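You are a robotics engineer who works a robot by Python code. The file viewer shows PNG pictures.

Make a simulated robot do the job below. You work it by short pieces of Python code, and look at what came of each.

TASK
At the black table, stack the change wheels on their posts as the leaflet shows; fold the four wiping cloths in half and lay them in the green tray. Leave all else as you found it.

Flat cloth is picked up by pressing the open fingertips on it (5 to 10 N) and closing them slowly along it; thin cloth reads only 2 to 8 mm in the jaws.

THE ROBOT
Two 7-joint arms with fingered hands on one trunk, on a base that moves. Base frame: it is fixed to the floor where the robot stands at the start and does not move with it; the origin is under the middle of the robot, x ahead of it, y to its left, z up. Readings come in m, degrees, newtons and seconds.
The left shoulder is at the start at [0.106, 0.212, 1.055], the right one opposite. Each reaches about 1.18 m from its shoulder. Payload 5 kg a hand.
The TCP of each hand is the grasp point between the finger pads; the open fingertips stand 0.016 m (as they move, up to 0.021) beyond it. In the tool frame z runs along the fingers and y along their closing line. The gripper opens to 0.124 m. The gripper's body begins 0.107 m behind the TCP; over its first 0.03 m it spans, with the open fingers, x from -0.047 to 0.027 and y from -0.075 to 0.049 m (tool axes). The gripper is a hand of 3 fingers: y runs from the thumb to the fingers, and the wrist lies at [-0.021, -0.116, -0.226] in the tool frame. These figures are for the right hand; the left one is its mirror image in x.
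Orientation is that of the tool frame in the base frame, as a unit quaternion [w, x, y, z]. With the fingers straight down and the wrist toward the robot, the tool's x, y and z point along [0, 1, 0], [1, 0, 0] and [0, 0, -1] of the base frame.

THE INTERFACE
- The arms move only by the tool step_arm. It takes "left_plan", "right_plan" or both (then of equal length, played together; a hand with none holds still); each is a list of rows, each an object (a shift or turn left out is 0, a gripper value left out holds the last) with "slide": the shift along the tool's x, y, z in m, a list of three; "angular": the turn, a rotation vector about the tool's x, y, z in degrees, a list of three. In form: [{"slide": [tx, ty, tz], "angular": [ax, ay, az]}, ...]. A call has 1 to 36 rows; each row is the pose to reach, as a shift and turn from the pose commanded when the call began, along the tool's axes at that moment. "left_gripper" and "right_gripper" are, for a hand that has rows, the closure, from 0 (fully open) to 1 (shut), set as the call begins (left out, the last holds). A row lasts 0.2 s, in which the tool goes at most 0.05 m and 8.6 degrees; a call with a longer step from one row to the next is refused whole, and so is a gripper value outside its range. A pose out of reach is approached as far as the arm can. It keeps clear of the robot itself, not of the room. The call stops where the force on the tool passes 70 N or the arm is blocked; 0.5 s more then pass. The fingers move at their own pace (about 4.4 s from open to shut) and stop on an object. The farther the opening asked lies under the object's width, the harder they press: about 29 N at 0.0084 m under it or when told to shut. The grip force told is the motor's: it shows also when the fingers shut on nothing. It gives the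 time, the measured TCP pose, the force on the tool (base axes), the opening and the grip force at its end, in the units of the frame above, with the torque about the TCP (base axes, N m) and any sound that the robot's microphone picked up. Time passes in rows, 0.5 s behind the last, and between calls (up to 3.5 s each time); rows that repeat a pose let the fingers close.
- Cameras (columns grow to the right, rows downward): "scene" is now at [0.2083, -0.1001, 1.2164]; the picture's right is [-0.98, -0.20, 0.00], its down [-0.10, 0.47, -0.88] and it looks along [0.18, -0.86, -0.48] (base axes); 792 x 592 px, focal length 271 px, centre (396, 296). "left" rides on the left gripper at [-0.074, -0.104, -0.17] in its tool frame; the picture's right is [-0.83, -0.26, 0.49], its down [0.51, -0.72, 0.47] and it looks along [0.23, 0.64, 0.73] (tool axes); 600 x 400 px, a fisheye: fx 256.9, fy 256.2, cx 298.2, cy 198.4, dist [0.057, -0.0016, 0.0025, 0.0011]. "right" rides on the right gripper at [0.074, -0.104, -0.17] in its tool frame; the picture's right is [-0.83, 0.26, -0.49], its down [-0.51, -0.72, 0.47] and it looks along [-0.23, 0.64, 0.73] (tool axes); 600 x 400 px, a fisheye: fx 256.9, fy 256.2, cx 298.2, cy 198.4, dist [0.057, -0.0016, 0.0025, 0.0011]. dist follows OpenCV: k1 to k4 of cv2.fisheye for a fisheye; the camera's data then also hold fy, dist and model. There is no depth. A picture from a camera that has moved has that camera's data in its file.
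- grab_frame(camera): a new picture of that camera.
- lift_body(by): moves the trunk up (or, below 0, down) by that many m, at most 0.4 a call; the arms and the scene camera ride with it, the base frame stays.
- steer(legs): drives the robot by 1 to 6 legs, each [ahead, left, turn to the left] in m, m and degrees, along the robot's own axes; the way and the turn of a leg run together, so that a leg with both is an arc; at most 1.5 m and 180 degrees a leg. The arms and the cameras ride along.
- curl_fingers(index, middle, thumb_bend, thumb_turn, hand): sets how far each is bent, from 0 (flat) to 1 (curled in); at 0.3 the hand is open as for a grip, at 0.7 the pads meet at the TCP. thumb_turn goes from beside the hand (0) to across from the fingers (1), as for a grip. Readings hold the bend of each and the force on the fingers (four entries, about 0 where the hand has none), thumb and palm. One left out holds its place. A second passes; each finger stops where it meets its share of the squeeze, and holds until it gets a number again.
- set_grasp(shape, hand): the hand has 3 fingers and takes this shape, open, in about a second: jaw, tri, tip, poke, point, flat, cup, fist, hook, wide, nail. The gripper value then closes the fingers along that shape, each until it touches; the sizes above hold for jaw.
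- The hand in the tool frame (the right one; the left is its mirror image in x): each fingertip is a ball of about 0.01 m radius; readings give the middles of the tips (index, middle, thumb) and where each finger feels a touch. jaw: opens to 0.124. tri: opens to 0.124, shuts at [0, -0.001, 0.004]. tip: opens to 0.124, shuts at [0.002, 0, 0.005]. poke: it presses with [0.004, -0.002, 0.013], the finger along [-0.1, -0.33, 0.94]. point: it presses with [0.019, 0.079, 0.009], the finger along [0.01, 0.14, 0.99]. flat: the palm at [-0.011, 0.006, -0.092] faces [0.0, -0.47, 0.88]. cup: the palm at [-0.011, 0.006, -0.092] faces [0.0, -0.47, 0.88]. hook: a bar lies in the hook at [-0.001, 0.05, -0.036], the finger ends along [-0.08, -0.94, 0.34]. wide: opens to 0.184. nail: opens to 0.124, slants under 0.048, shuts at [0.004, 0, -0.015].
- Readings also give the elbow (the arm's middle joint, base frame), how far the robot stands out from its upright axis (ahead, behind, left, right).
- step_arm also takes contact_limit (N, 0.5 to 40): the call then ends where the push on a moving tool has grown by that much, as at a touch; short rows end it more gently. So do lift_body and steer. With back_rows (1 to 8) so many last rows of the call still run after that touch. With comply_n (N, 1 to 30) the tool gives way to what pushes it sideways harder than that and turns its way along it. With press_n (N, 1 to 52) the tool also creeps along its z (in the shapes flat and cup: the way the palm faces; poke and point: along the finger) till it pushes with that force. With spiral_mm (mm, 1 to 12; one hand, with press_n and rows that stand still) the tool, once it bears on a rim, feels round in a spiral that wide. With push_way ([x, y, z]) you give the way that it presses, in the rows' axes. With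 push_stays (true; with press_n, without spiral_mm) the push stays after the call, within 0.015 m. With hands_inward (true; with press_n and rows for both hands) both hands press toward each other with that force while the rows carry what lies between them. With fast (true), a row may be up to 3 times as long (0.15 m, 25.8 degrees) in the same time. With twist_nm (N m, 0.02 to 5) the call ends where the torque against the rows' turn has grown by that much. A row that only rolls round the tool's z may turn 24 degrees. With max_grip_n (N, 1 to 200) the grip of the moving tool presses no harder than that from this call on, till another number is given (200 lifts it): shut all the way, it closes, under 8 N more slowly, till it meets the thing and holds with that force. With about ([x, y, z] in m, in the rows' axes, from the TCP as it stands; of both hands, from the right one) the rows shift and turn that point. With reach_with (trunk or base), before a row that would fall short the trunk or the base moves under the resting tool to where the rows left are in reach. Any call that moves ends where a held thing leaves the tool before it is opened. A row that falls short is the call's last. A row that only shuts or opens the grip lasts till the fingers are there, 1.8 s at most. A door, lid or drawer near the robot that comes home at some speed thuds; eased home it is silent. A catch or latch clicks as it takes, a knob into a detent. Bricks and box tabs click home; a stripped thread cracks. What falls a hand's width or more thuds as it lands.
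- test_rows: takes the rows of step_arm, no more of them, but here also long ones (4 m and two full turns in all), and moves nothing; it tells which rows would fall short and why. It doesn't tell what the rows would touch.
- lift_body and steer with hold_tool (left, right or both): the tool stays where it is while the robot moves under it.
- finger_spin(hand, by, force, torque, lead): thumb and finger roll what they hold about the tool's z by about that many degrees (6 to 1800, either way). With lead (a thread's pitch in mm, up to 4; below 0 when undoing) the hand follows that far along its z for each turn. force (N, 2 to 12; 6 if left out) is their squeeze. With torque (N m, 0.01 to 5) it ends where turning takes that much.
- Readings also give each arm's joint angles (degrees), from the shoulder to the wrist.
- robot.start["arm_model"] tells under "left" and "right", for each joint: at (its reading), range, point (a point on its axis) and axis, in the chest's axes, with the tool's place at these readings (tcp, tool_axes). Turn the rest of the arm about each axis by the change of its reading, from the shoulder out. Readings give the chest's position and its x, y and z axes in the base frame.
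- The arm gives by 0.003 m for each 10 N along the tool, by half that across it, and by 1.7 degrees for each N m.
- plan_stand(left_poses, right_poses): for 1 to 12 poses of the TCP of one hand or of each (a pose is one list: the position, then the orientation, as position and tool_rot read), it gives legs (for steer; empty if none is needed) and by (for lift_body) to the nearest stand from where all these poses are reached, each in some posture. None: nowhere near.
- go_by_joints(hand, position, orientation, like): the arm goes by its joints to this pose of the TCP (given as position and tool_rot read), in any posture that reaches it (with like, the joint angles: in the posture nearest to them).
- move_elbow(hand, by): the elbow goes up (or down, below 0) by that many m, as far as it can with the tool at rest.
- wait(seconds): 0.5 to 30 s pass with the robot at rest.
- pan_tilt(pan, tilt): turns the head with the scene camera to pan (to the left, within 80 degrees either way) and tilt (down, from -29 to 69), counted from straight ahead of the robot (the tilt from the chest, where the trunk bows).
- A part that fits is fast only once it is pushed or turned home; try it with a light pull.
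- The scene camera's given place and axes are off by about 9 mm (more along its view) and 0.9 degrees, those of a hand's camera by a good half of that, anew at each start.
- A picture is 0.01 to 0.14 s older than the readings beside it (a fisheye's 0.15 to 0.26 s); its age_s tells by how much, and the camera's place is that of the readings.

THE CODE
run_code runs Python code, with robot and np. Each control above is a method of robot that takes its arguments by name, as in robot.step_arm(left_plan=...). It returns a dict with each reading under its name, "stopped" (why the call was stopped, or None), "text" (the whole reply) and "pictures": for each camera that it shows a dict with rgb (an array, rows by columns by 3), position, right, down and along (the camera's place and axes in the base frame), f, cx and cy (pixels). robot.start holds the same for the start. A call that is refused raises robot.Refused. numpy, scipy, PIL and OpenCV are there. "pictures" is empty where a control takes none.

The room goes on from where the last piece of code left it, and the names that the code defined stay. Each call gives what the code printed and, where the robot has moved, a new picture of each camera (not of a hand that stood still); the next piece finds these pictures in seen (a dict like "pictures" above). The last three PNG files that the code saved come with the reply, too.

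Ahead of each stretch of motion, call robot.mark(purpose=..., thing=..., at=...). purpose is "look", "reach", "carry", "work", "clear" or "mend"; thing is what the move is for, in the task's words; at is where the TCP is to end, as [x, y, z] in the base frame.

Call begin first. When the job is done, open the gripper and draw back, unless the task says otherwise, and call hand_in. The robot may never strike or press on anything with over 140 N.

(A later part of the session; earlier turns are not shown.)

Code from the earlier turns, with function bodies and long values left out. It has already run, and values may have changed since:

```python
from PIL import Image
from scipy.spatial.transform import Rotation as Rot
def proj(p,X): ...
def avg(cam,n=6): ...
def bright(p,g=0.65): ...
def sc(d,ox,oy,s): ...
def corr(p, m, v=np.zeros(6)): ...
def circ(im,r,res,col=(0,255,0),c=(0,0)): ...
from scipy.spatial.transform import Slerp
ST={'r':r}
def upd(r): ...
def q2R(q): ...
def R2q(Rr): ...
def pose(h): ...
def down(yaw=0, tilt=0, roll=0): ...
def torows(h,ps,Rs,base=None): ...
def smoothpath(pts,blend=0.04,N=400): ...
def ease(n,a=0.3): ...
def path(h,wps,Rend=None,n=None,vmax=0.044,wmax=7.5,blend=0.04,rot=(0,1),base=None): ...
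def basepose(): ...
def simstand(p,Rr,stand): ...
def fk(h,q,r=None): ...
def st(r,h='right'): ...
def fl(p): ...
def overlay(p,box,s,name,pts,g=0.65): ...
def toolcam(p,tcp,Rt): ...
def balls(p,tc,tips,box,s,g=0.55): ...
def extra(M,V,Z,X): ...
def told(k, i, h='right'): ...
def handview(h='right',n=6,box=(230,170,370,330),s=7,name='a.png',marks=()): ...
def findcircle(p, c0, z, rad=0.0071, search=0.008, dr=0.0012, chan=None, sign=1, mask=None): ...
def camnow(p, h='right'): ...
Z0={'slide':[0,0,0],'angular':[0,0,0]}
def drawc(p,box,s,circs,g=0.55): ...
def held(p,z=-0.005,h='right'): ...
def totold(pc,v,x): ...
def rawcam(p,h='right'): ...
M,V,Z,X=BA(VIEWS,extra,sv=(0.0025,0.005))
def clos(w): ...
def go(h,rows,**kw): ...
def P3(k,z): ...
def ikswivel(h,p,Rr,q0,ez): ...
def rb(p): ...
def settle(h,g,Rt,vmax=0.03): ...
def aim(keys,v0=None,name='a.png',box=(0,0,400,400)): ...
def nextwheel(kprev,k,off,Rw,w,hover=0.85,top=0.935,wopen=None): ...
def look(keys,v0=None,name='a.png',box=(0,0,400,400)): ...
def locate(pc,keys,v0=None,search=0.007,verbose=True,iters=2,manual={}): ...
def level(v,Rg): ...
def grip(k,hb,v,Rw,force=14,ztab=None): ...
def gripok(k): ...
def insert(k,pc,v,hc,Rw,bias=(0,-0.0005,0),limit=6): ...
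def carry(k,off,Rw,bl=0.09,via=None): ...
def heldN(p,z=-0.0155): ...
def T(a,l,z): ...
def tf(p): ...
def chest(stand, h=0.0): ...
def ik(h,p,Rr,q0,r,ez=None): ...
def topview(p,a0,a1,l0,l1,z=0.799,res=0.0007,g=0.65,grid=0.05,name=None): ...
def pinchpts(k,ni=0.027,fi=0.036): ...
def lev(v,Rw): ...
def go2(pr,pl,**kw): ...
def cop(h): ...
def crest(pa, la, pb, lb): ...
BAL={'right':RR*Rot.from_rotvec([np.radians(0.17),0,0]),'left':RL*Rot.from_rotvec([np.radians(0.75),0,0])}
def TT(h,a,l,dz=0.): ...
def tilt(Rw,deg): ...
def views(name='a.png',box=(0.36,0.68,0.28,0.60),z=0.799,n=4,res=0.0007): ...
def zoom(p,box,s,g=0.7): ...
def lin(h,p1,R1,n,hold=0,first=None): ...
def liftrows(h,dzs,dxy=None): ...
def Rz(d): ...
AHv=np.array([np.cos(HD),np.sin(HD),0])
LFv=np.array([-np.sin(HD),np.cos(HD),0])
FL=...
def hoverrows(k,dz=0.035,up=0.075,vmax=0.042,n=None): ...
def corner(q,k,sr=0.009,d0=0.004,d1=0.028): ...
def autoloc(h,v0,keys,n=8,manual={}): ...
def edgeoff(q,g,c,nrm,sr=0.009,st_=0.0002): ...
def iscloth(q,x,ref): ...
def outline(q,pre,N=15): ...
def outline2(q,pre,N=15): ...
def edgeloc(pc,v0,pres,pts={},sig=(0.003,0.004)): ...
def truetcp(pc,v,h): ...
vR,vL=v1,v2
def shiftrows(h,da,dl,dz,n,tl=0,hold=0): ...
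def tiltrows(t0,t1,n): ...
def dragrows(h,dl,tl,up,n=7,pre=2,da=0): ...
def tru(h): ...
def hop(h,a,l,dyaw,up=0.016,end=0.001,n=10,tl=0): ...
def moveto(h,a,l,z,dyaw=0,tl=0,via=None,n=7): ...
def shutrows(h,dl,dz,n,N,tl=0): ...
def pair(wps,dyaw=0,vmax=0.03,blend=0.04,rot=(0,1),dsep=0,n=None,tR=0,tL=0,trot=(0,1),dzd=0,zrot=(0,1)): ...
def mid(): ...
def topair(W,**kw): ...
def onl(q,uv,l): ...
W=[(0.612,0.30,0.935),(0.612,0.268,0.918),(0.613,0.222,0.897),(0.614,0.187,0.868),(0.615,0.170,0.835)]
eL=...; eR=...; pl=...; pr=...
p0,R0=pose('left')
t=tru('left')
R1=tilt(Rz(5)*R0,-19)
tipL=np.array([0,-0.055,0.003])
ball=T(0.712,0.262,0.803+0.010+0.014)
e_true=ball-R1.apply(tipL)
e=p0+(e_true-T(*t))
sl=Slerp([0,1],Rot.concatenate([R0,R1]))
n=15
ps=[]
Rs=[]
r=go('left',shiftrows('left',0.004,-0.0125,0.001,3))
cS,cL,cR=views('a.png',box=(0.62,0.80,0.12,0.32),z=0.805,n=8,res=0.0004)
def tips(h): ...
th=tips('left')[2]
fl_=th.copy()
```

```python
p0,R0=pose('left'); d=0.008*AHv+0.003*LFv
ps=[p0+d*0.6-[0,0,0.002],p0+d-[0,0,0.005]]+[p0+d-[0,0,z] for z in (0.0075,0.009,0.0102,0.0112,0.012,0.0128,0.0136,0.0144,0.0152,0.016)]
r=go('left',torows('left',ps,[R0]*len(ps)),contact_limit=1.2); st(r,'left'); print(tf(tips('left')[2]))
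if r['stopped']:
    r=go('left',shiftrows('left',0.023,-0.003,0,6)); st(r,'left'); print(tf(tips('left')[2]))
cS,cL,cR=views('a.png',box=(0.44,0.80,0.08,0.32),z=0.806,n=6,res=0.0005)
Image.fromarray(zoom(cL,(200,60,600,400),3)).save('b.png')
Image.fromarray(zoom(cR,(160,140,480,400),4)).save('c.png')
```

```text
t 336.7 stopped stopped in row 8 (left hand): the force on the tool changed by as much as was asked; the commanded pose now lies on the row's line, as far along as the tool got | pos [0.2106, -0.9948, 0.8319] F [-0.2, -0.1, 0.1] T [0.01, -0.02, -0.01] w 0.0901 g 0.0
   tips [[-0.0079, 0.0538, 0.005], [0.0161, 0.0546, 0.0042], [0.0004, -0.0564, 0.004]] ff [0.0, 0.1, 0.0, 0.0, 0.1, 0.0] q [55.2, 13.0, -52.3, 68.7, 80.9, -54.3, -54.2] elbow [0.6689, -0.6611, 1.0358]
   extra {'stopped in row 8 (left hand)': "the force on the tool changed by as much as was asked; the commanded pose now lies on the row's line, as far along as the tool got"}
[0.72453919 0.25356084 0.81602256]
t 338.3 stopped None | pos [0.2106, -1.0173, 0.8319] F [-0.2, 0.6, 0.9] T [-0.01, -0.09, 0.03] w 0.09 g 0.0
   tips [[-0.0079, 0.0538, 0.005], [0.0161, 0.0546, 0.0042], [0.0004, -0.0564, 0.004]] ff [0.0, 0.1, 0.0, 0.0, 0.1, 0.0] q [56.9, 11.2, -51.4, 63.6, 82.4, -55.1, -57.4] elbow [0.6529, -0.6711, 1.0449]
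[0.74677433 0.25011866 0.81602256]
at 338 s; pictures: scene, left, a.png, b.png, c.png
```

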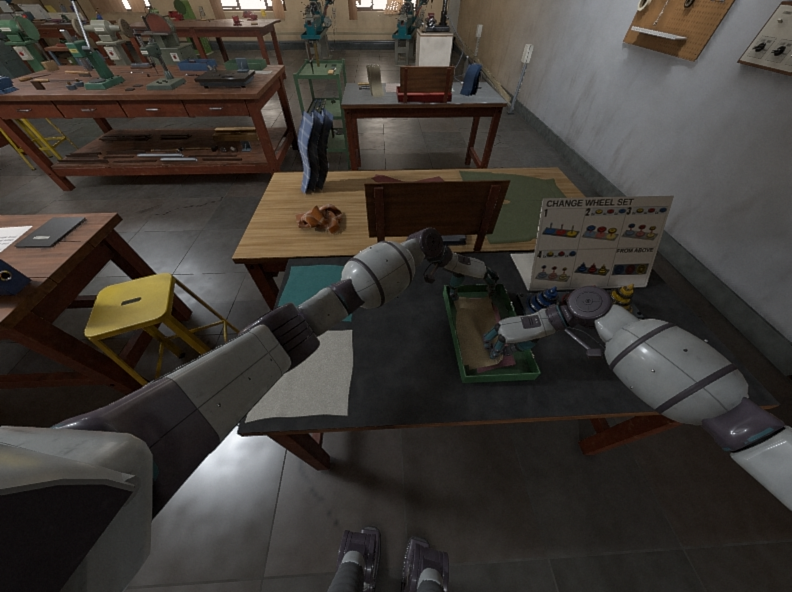

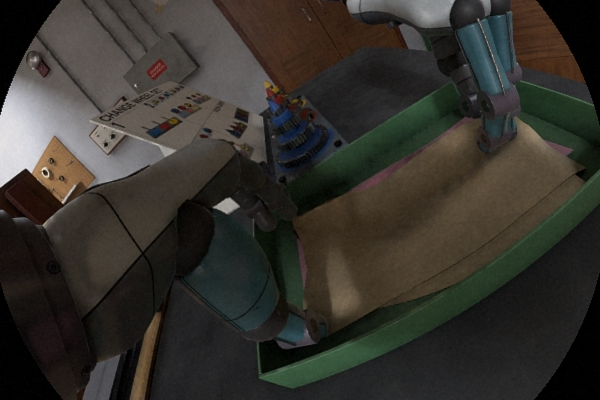

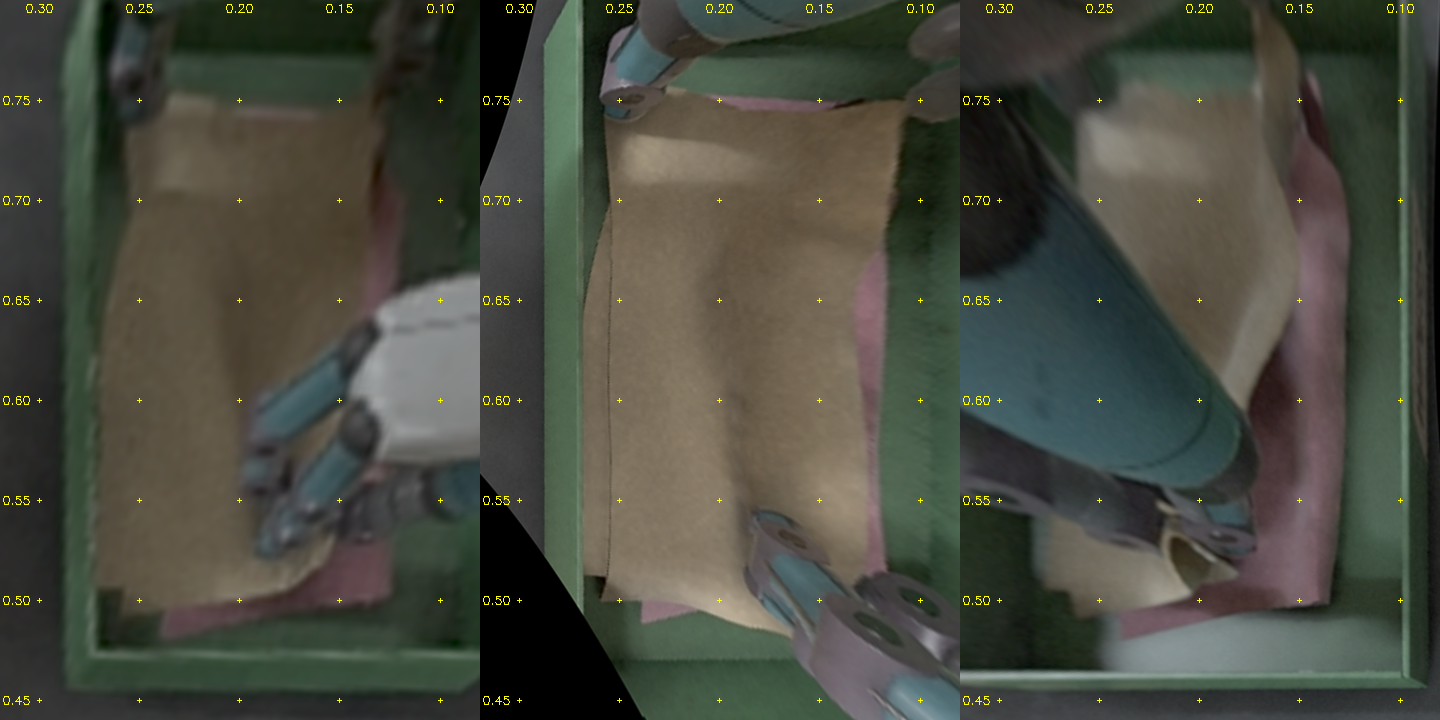

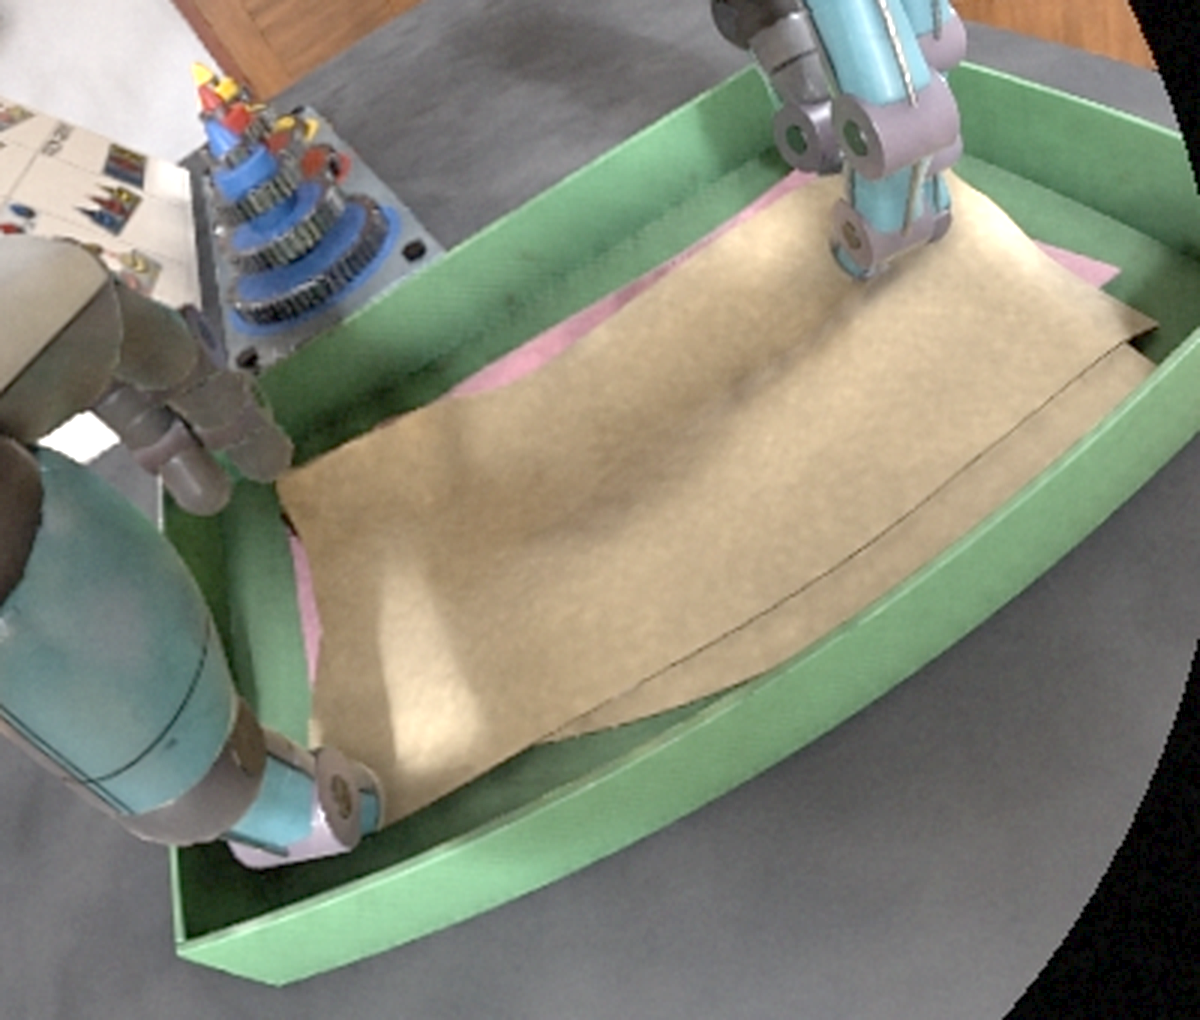

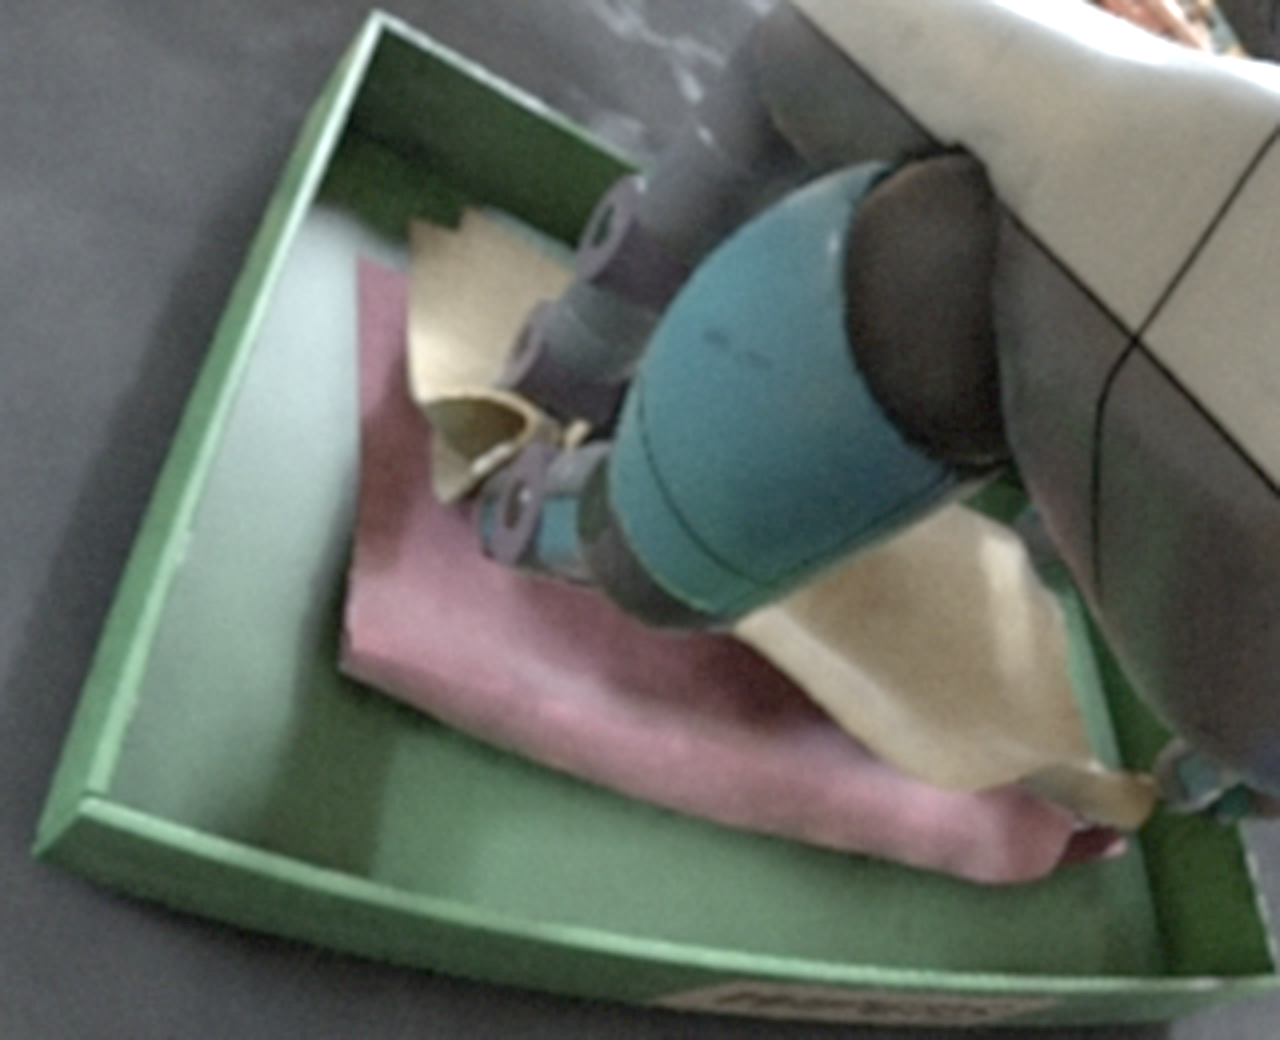

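```python
BAL2={h:tilt(BAL[h],-0.3) for h in BAL}
def leave(k,pre,dz=0.035,zt=0.905,vmax=0.042):
    (an,ln),(af,lf),ang=FL[k]; tg={'right':TT('right',an,ln,dz),'left':TT('left',af,lf,dz)}
    def mk(h,n):
        p0,R0=pose(h); b=(pre[h][0][-1],pre[h][1][-1]); e=tg[h]
        w1=b[0].copy(); w1[2]=zt; w2=e+(b[0]-e)*0.25; w2[2]=zt
        f,Ln=smoothpath([b[0],w1,w2,e],[0.025,0.06]); sl=Slerp([0,1],Rot.concatenate([b[1],Rz(ang+3.4)*BAL2[h]])); s=ease(n)
        return list(f(s)),list(sl(np.clip((s-0.12)/0.78,0,1)))
    for n in range(8,32):
        if all(np.linalg.norm(np.diff(mk(h,n)[0],axis=0),axis=1).max()<=vmax for h in tg): break
    out=[torows(h,list(pre[h][0])+mk(h,n)[0],list(pre[h][1])+mk(h,n)[1]) for h in('right','left')]
    return out[0],out[1],tg
p0,R0=pose('right'); s=ease(4); preR=([p0+(-0.012*LFv+[0,0,0.004])*k for k in s],[tilt(R0,5*k) for k in s])
p0,R0=pose('left'); preL=([p0+[0,0,z] for z in (0.003,0.008,0.014,0.02)],[R0]*4)
pr,pl,tg=leave('white',{'right':preR,'left':preL}); print(len(pr))
robot.mark(purpose='clear',thing='tan wiping cloth, then on to the white one',at=[float(v) for v in tg['right']])
r=go2(pr,pl,right_gripper=clos(0.062),left_gripper=clos(0.062),max_grip_n=12)
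cS,cL,cR=views('a.png',box=(0.35,0.68,0.55,0.88),z=0.799,n=6)
cS=corr(avg('scene',12),M['scene'])
topview(cS,0.42,0.80,0.04,0.36,z=0.808,res=0.0005,name='b.png')
Image.fromarray(zoom(cS,(425,270,555,400),8)).save('c.png')
```

```text
23
t 343.9 stopped None | pos [0.6577, -0.6223, 0.8448] F [-0.3, 0.5, 0.7] T [-0.14, 0.02, -0.07] w 0.0607 g 0.1
   tips [[0.0075, 0.0413, 0.0055], [-0.0162, 0.0417, 0.0052], [0.0001, -0.0422, 0.0039]] ff [0.1, 0.0, 0.1, 0.1, 0.0, 0.0] q [46.1, 9.2, -74.4, 108.3, 50.2, -71.8, -19.2] elbow [0.1281, -0.5649, 0.975]
t 343.9 stopped None | pos [0.7028, -0.806, 0.85] F [-0.3, -0.1, 0.2] T [0.0, -0.06, -0.01] w 0.0613 g 0.2
   tips [[-0.0079, 0.0405, 0.004], [0.016, 0.041, 0.0046], [0.0005, -0.0413, 0.0032]] ff [0.0, 0.0, 0.1, 0.1, 0.0, 0.1] q [31.7, 67.0, -41.0, 106.3, 94.9, -56.8, -59.0] elbow [1.0339, -0.437, 1.1759]
at 344 s; pictures: scene, right, left, a.png, b.png, c.png
```

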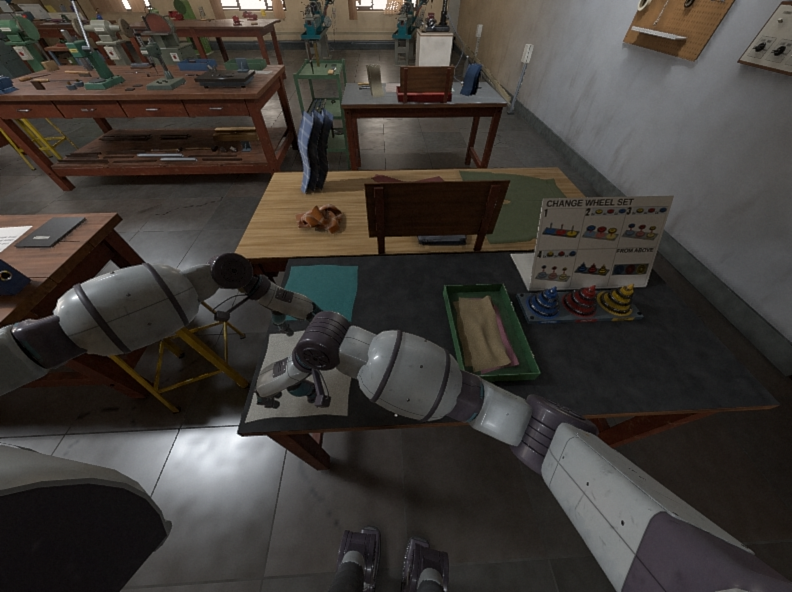

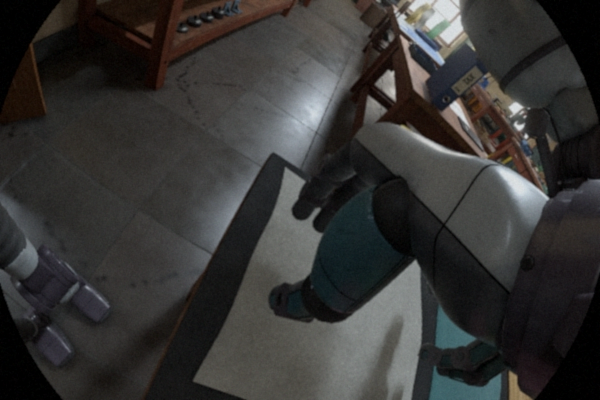

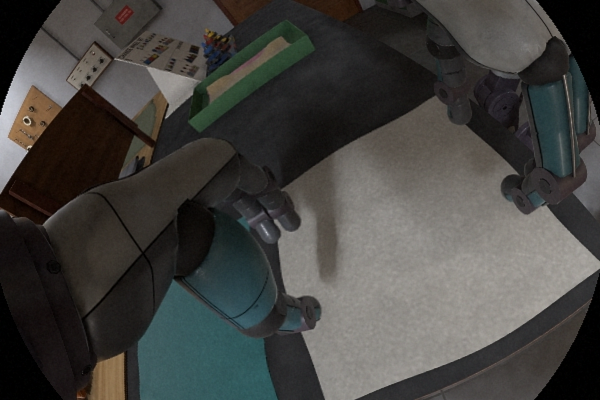

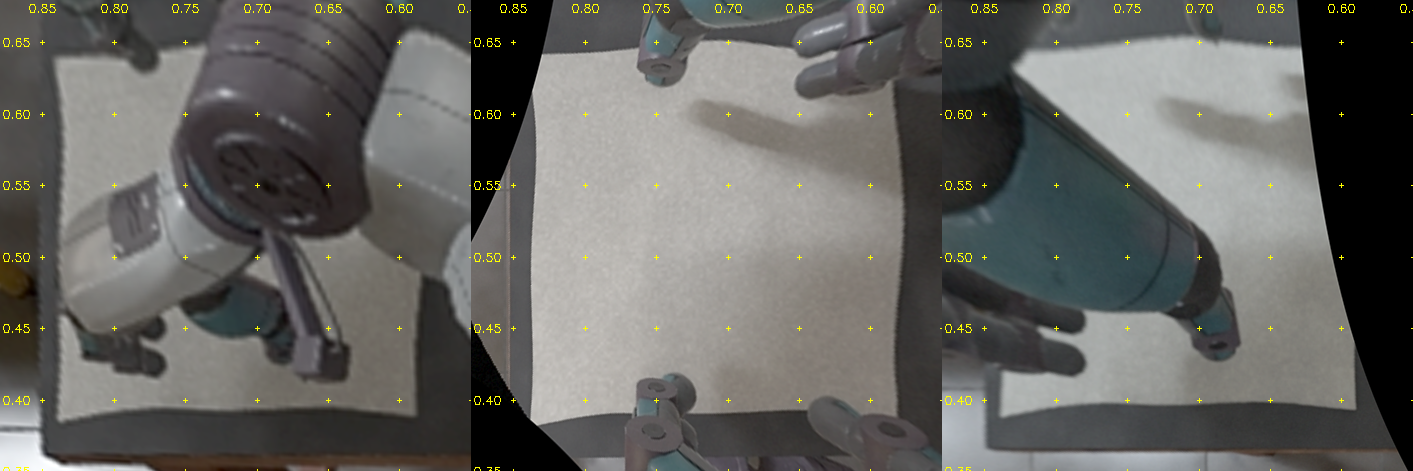

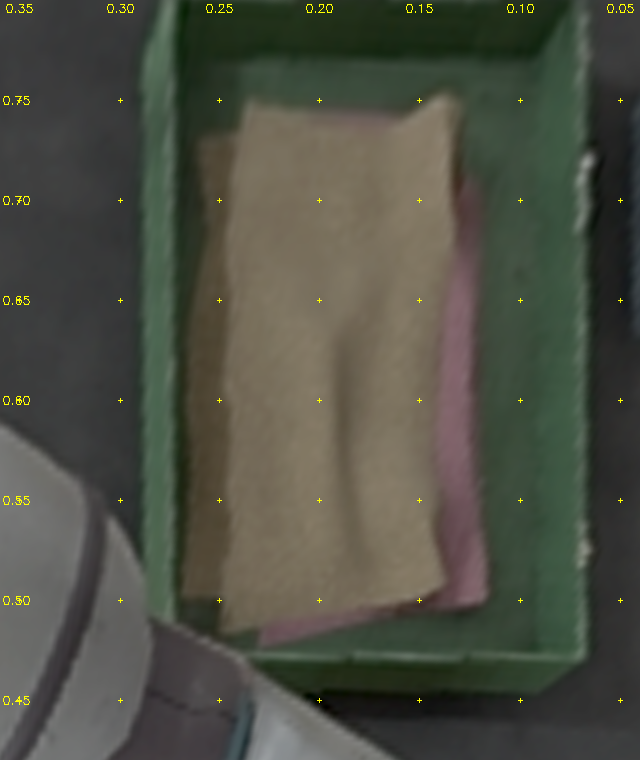

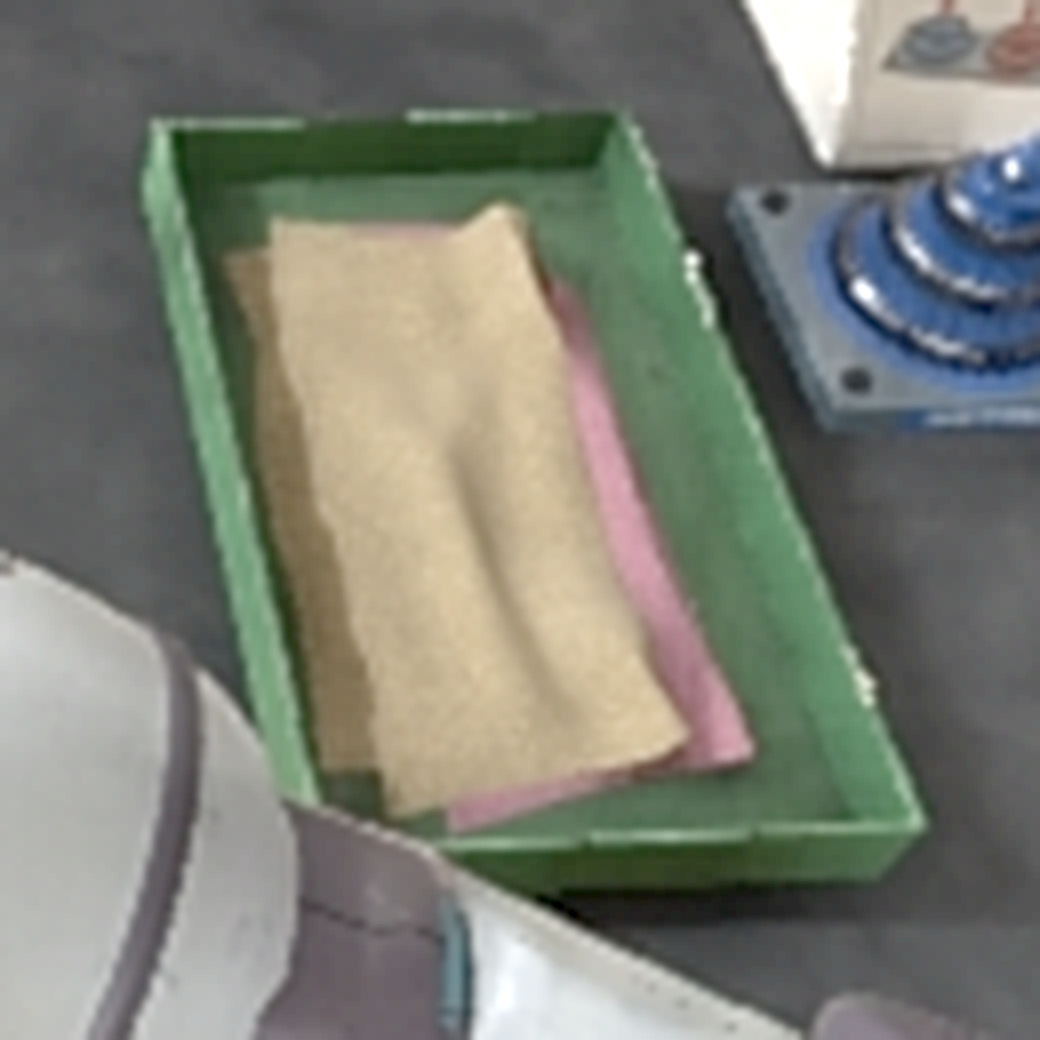

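```python
pcR=camnow(avg('right',8),'right'); pcL=camnow(avg('left',8),'left')
for it in range(2):
    vR=edgeloc(pcR,vR,'w',sig=(0.005,0.005)); vL=edgeloc(pcL,vL,'w',sig=(0.005,0.005))
print(tru('right'),tru('left'))
cS,cL,cR=views('a.png',box=(0.35,0.68,0.55,0.88),z=0.799,n=4)
print([tf(x).round(4) for x in tips('right')],[tf(x).round(4) for x in tips('left')])
overlay(cL,(200,60,600,400),3,'b.png',{**{k:X[k] for k in ['w1','w2','w3','w4']},**{'r%d'%i:x for i,x in enumerate(tips('right'))},**{'l%d'%i:x for i,x in enumerate(tips('left'))}})
overlay(cR,(160,130,500,400),3,'c.png',{**{k:X[k] for k in ['w1','w2','w3','w4','cNL']},**{'r%d'%i:x for i,x in enumerate(tips('right'))},**{'l%d'%i:x for i,x in enumerate(tips('left'))}})
```

```text
v [11.8  4.7  2.9] [-1.23 -0.64  1.07] n 43 inl 38 med 0.55 []
v [-0.4 -0.9 -1.8] [-0.6   0.26  0.55] n 57 inl 46 med 0.45 []
v [11.3  4.7  2.2] [-1.29 -0.75  1.13] n 43 inl 38 med 0.49 []
v [ 0.3 -0.5 -2.3] [-0.65  0.4   0.56] n 56 inl 48 med 0.39 []
[0.41741734 0.7173854  0.84966458] [0.61001438 0.71837945 0.84934347]
[array([0.4091, 0.7585, 0.8442]), array([0.4328, 0.7594, 0.8447]), array([0.4183, 0.6752, 0.8457])] [array([0.6026, 0.6778, 0.8452]), array([0.6265, 0.6776, 0.8447]), array([0.61  , 0.7597, 0.8462])]
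at 344 s; pictures: a.png, b.png, c.png
```

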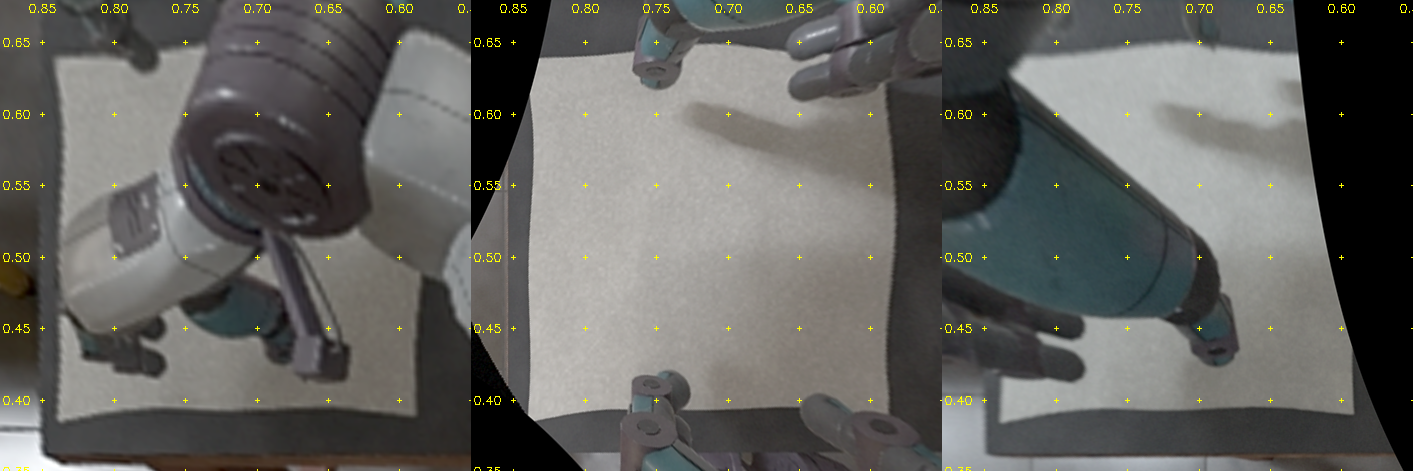

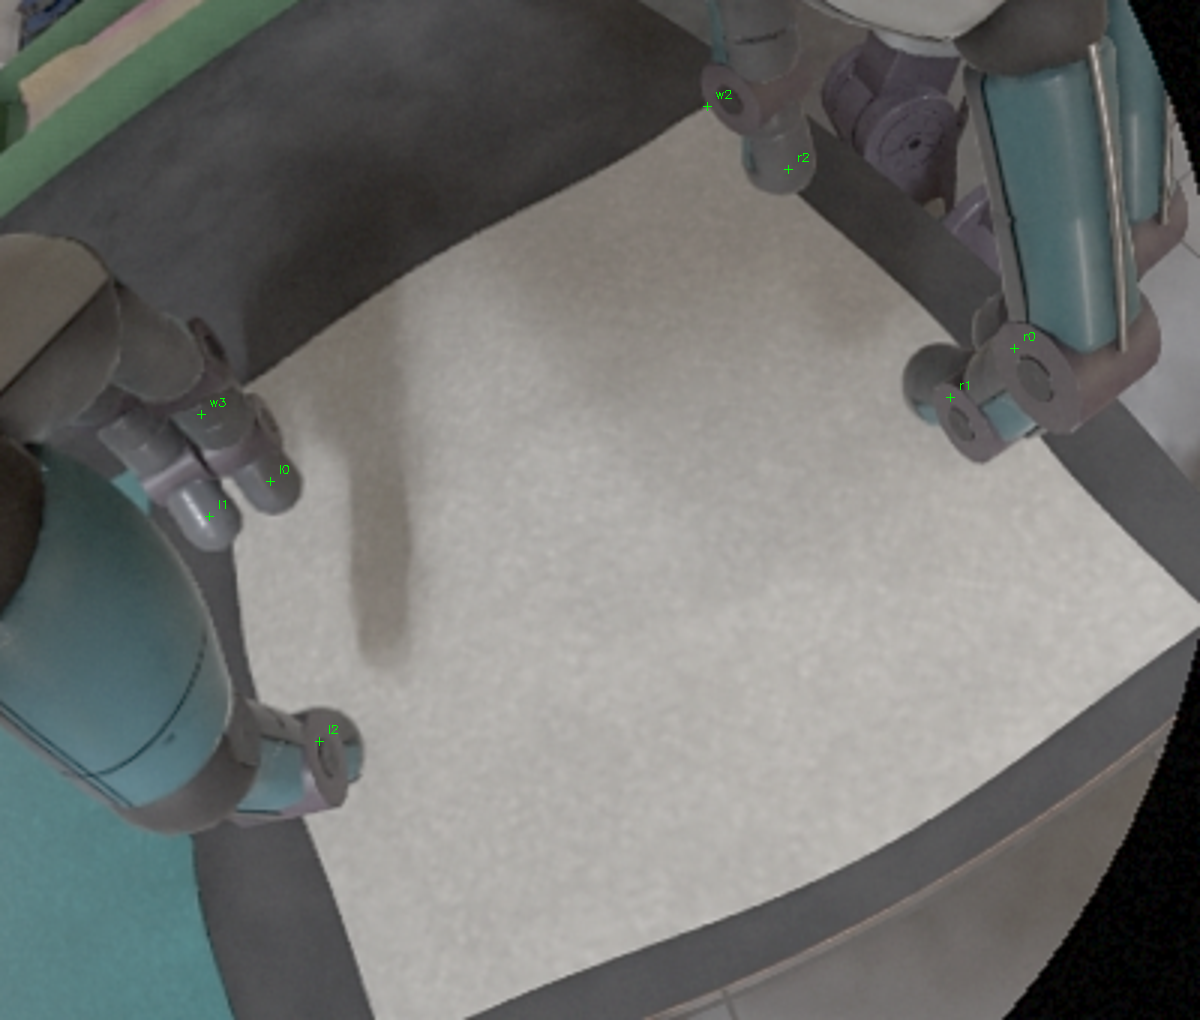

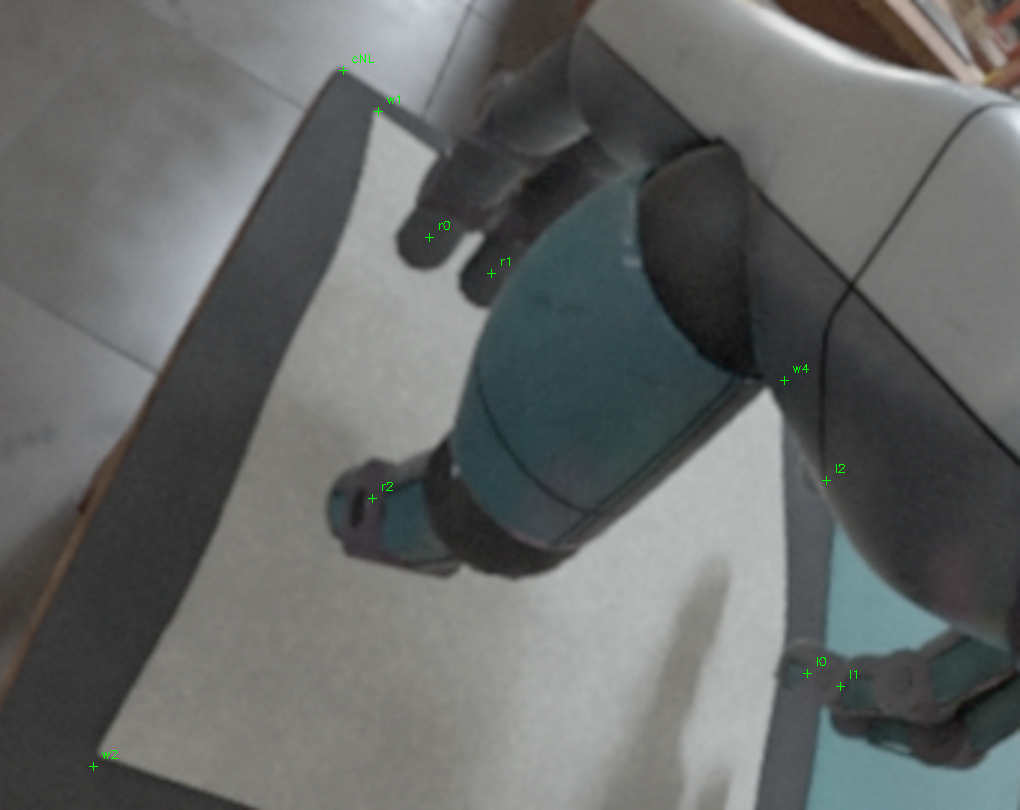

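```python
q=corr(pcR,np.zeros(6),vR); pts={}
for k in('w1','w2'):
    c,s=corner(q,k,d0=0.003,d1=0.02); pts[k]=tuple(proj(q,c)[0]); print(k,(tf(c)-tf(X[k])).round(4),s)
vR,_=locate(pcR,[],vR,manual={**pts,'cNL':(160+340/3,130+68/3)})
tR_,tL_=tru('right'),tru('left'); print(tR_,tL_)
robot.mark(purpose='reach',thing='white wiping cloth',at=[float(v) for v in pose('right')[0]+[0,0,-0.035]])
r=go2(shiftrows('right',0.424-tR_[0],0.714-tR_[1],0.8195-tR_[2],5),shiftrows('left',0.612-tL_[0],0.717-tL_[1],0.8195-tL_[2],5))
r=go2([Z0]*5,[Z0]*5,press_n=4)
print(tru('right'),tru('left'),'cop',cop('right'),cop('left'))
```

```text
w1 [-0.0014 -0.0003  0.    ] 0.00014336531328607005
w2 [-0.0007  0.0035 -0.    ] 6.18684093677869e-05
v [8.3 4.1 4.9] [-1.31 -0.76  0.91] {'w1': (1.0, [0.0, -0.3]), 'w2': (1.0, [-0.1, 0.0]), 'cNL': (1.0, [0.2, 0.4])} missed {}
[0.41806136 0.71408286 0.852451  ] [0.61001438 0.71837945 0.84934347]
t 345.3 stopped None | pos [0.6576, -0.6282, 0.8119] F [-0.4, 0.6, 0.5] T [-0.14, -0.01, -0.07] w 0.0607 g 0.1
   tips [[0.0075, 0.0413, 0.0055], [-0.0162, 0.0417, 0.0052], [0.0001, -0.0422, 0.0039]] ff [0.0, 0.0, 0.0, 0.1, 0.1, 0.0] q [45.0, 9.5, -75.2, 104.9, 50.0, -68.9, -22.0] elbow [0.126, -0.5571, 0.9692]
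t 345.3 stopped None | pos [0.7019, -0.8082, 0.8201] F [-0.2, 0.0, 0.4] T [-0.03, -0.08, 0.0] w 0.0613 g 0.1
   tips [[-0.0079, 0.0405, 0.004], [0.016, 0.041, 0.0046], [0.0005, -0.0413, 0.0032]] ff [0.0, 0.0, 0.0, 0.1, 0.1, 0.0] q [30.8, 64.9, -41.7, 103.6, 93.9, -55.9, -61.0] elbow [1.026, -0.4391, 1.1589]
t 346.7 stopped None | pos [0.6581, -0.6283, 0.8081] F [-0.5, 0.2, 5.2] T [-0.16, 0.06, -0.07] w 0.0609 g 0.1
   tips [[0.0075, 0.0413, 0.0055], [-0.0162, 0.0417, 0.0052], [0.0001, -0.0422, 0.0039]] ff [0.1, 0.0, 0.0, 0.0, 0.1, 0.0] q [44.8, 9.4, -75.3, 104.4, 49.8, -68.5, -22.3] elbow [0.1271, -0.5559, 0.968]
   extra {'left_mean force': [-0.16, 0.02, 1.1], 'right_mean force': [-0.45, 0.43, 2.39]}
t 346.7 stopped None | pos [0.7015, -0.8082, 0.8143] F [-0.6, -0.4, 3.3] T [0.0, -0.09, -0.01] w 0.0619 g 0.0
   tips [[-0.0079, 0.0405, 0.004], [0.016, 0.0407, 0.0044], [0.0005, -0.0413, 0.0032]] ff [0.0, 0.0, 0.1, 0.1, 0.1, 0.0] q [30.5, 64.5, -41.8, 103.0, 93.8, -55.5, -61.5] elbow [1.0239, -0.438, 1.156]
   extra {'left_mean force': [-0.16, 0.02, 1.1], 'right_mean force': [-0.45, 0.43, 2.39]}
[0.42405192 0.71356023 0.815751  ] [0.61198753 0.71676958 0.81365347] cop [-0.009 -0.019] [ 0.025 -0.017]
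at 347 s; pictures: scene, right, left
```

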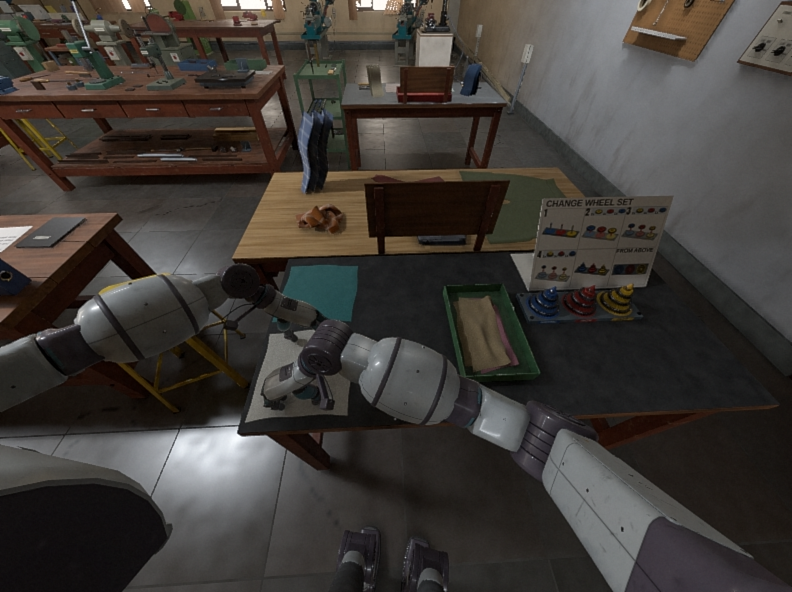

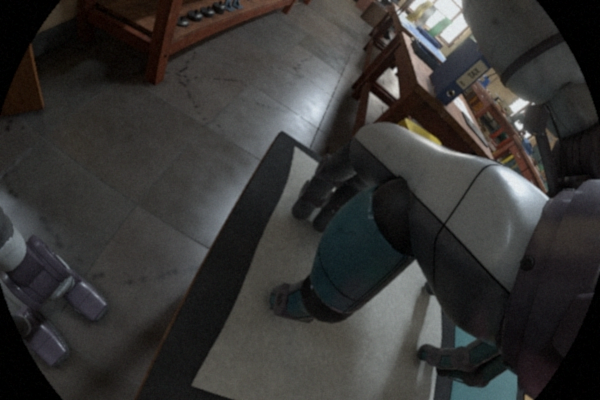

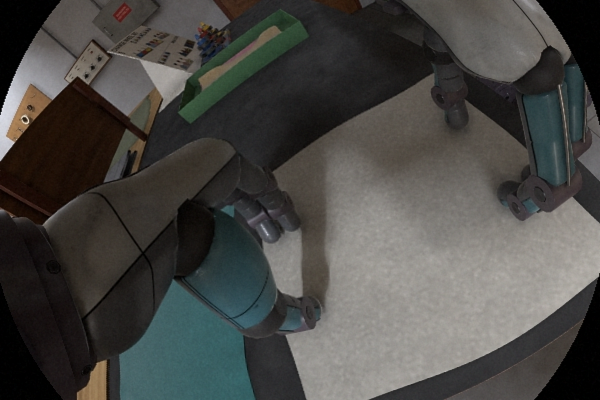

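```python
T0={'right':np.array([-0.14,0.0,-0.07]),'left':np.array([-0.015,-0.07,0.0])}
robot.mark(purpose='work',thing='pinch up the middle of the white wiping cloth',at=[float(v) for v in pose('right')[0]])
r=go2([{'slide':[0,0,-0.0002],'angular':[0.1,0,0]}]*5,[{'slide':[0,0,0.0001],'angular':[0,0,0]}]*5,right_gripper=clos(0.028),left_gripper=clos(0.028))
print(tru('right'),tru('left'),'cop',cop('right'),cop('left'))
cS,cL,cR=views('a.png',box=(0.35,0.68,0.55,0.88),z=0.799,n=4)
Image.fromarray(zoom(cL,(200,60,600,400),3,g=1.2)).save('b.png')
Image.fromarray(zoom(cR,(160,130,500,400),4,g=1.2)).save('c.png')
```

```text
t 348.2 stopped stopped in row 5 (left hand): the held thing left the tool; the commanded pose is now the measured one | pos [0.6582, -0.6279, 0.8066] F [-0.1, 0.6, 0.8] T [-0.16, 0.02, -0.09] w 0.0278 g 10.1
   tips [[0.0079, 0.0159, 0.0025], [-0.0153, 0.0203, 0.0034], [0.0005, -0.0157, 0.0016]] ff [0.0, 0.1, 0.0, 0.0, 0.0, 0.0] q [44.7, 9.5, -75.4, 104.4, 49.8, -68.4, -22.4] elbow [0.126, -0.555, 0.9679]
   extra {'left_mean force': [-0.78, 0.26, 2.42], 'right_mean force': [-1.07, 0.19, 3.24], 'stopped in row 5 (left hand)': 'the held thing left the tool; the commanded pose is now the measured one'}
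t 348.2 stopped stopped in row 5 (left hand): the held thing left the tool; the commanded pose is now the measured one | pos [0.7021, -0.808, 0.8144] F [-0.7, 0.5, 2.4] T [-0.05, 0.01, -0.02] w 0.0267 g 0.0
   tips [[-0.008, 0.0222, 0.0044], [0.0153, 0.0253, 0.0049], [-0.0001, -0.0239, 0.0037]] ff [0.1, 0.0, 0.1, 0.1, 0.0, 0.0] q [30.6, 64.6, -41.8, 103.1, 93.8, -55.6, -61.5] elbow [1.025, -0.4378, 1.1561]
   extra {'left_mean force': [-0.78, 0.26, 2.42], 'right_mean force': [-1.07, 0.19, 3.24], 'stopped in row 5 (left hand)': 'the held thing left the tool; the commanded pose is now the measured one'}
[0.42367193 0.71372025 0.814251  ] [0.61188164 0.71738868 0.81374883] cop [-0.033 -0.028] [0.013 0.031]
at 349 s; pictures: scene, right, left, a.png, b.png, c.png
```

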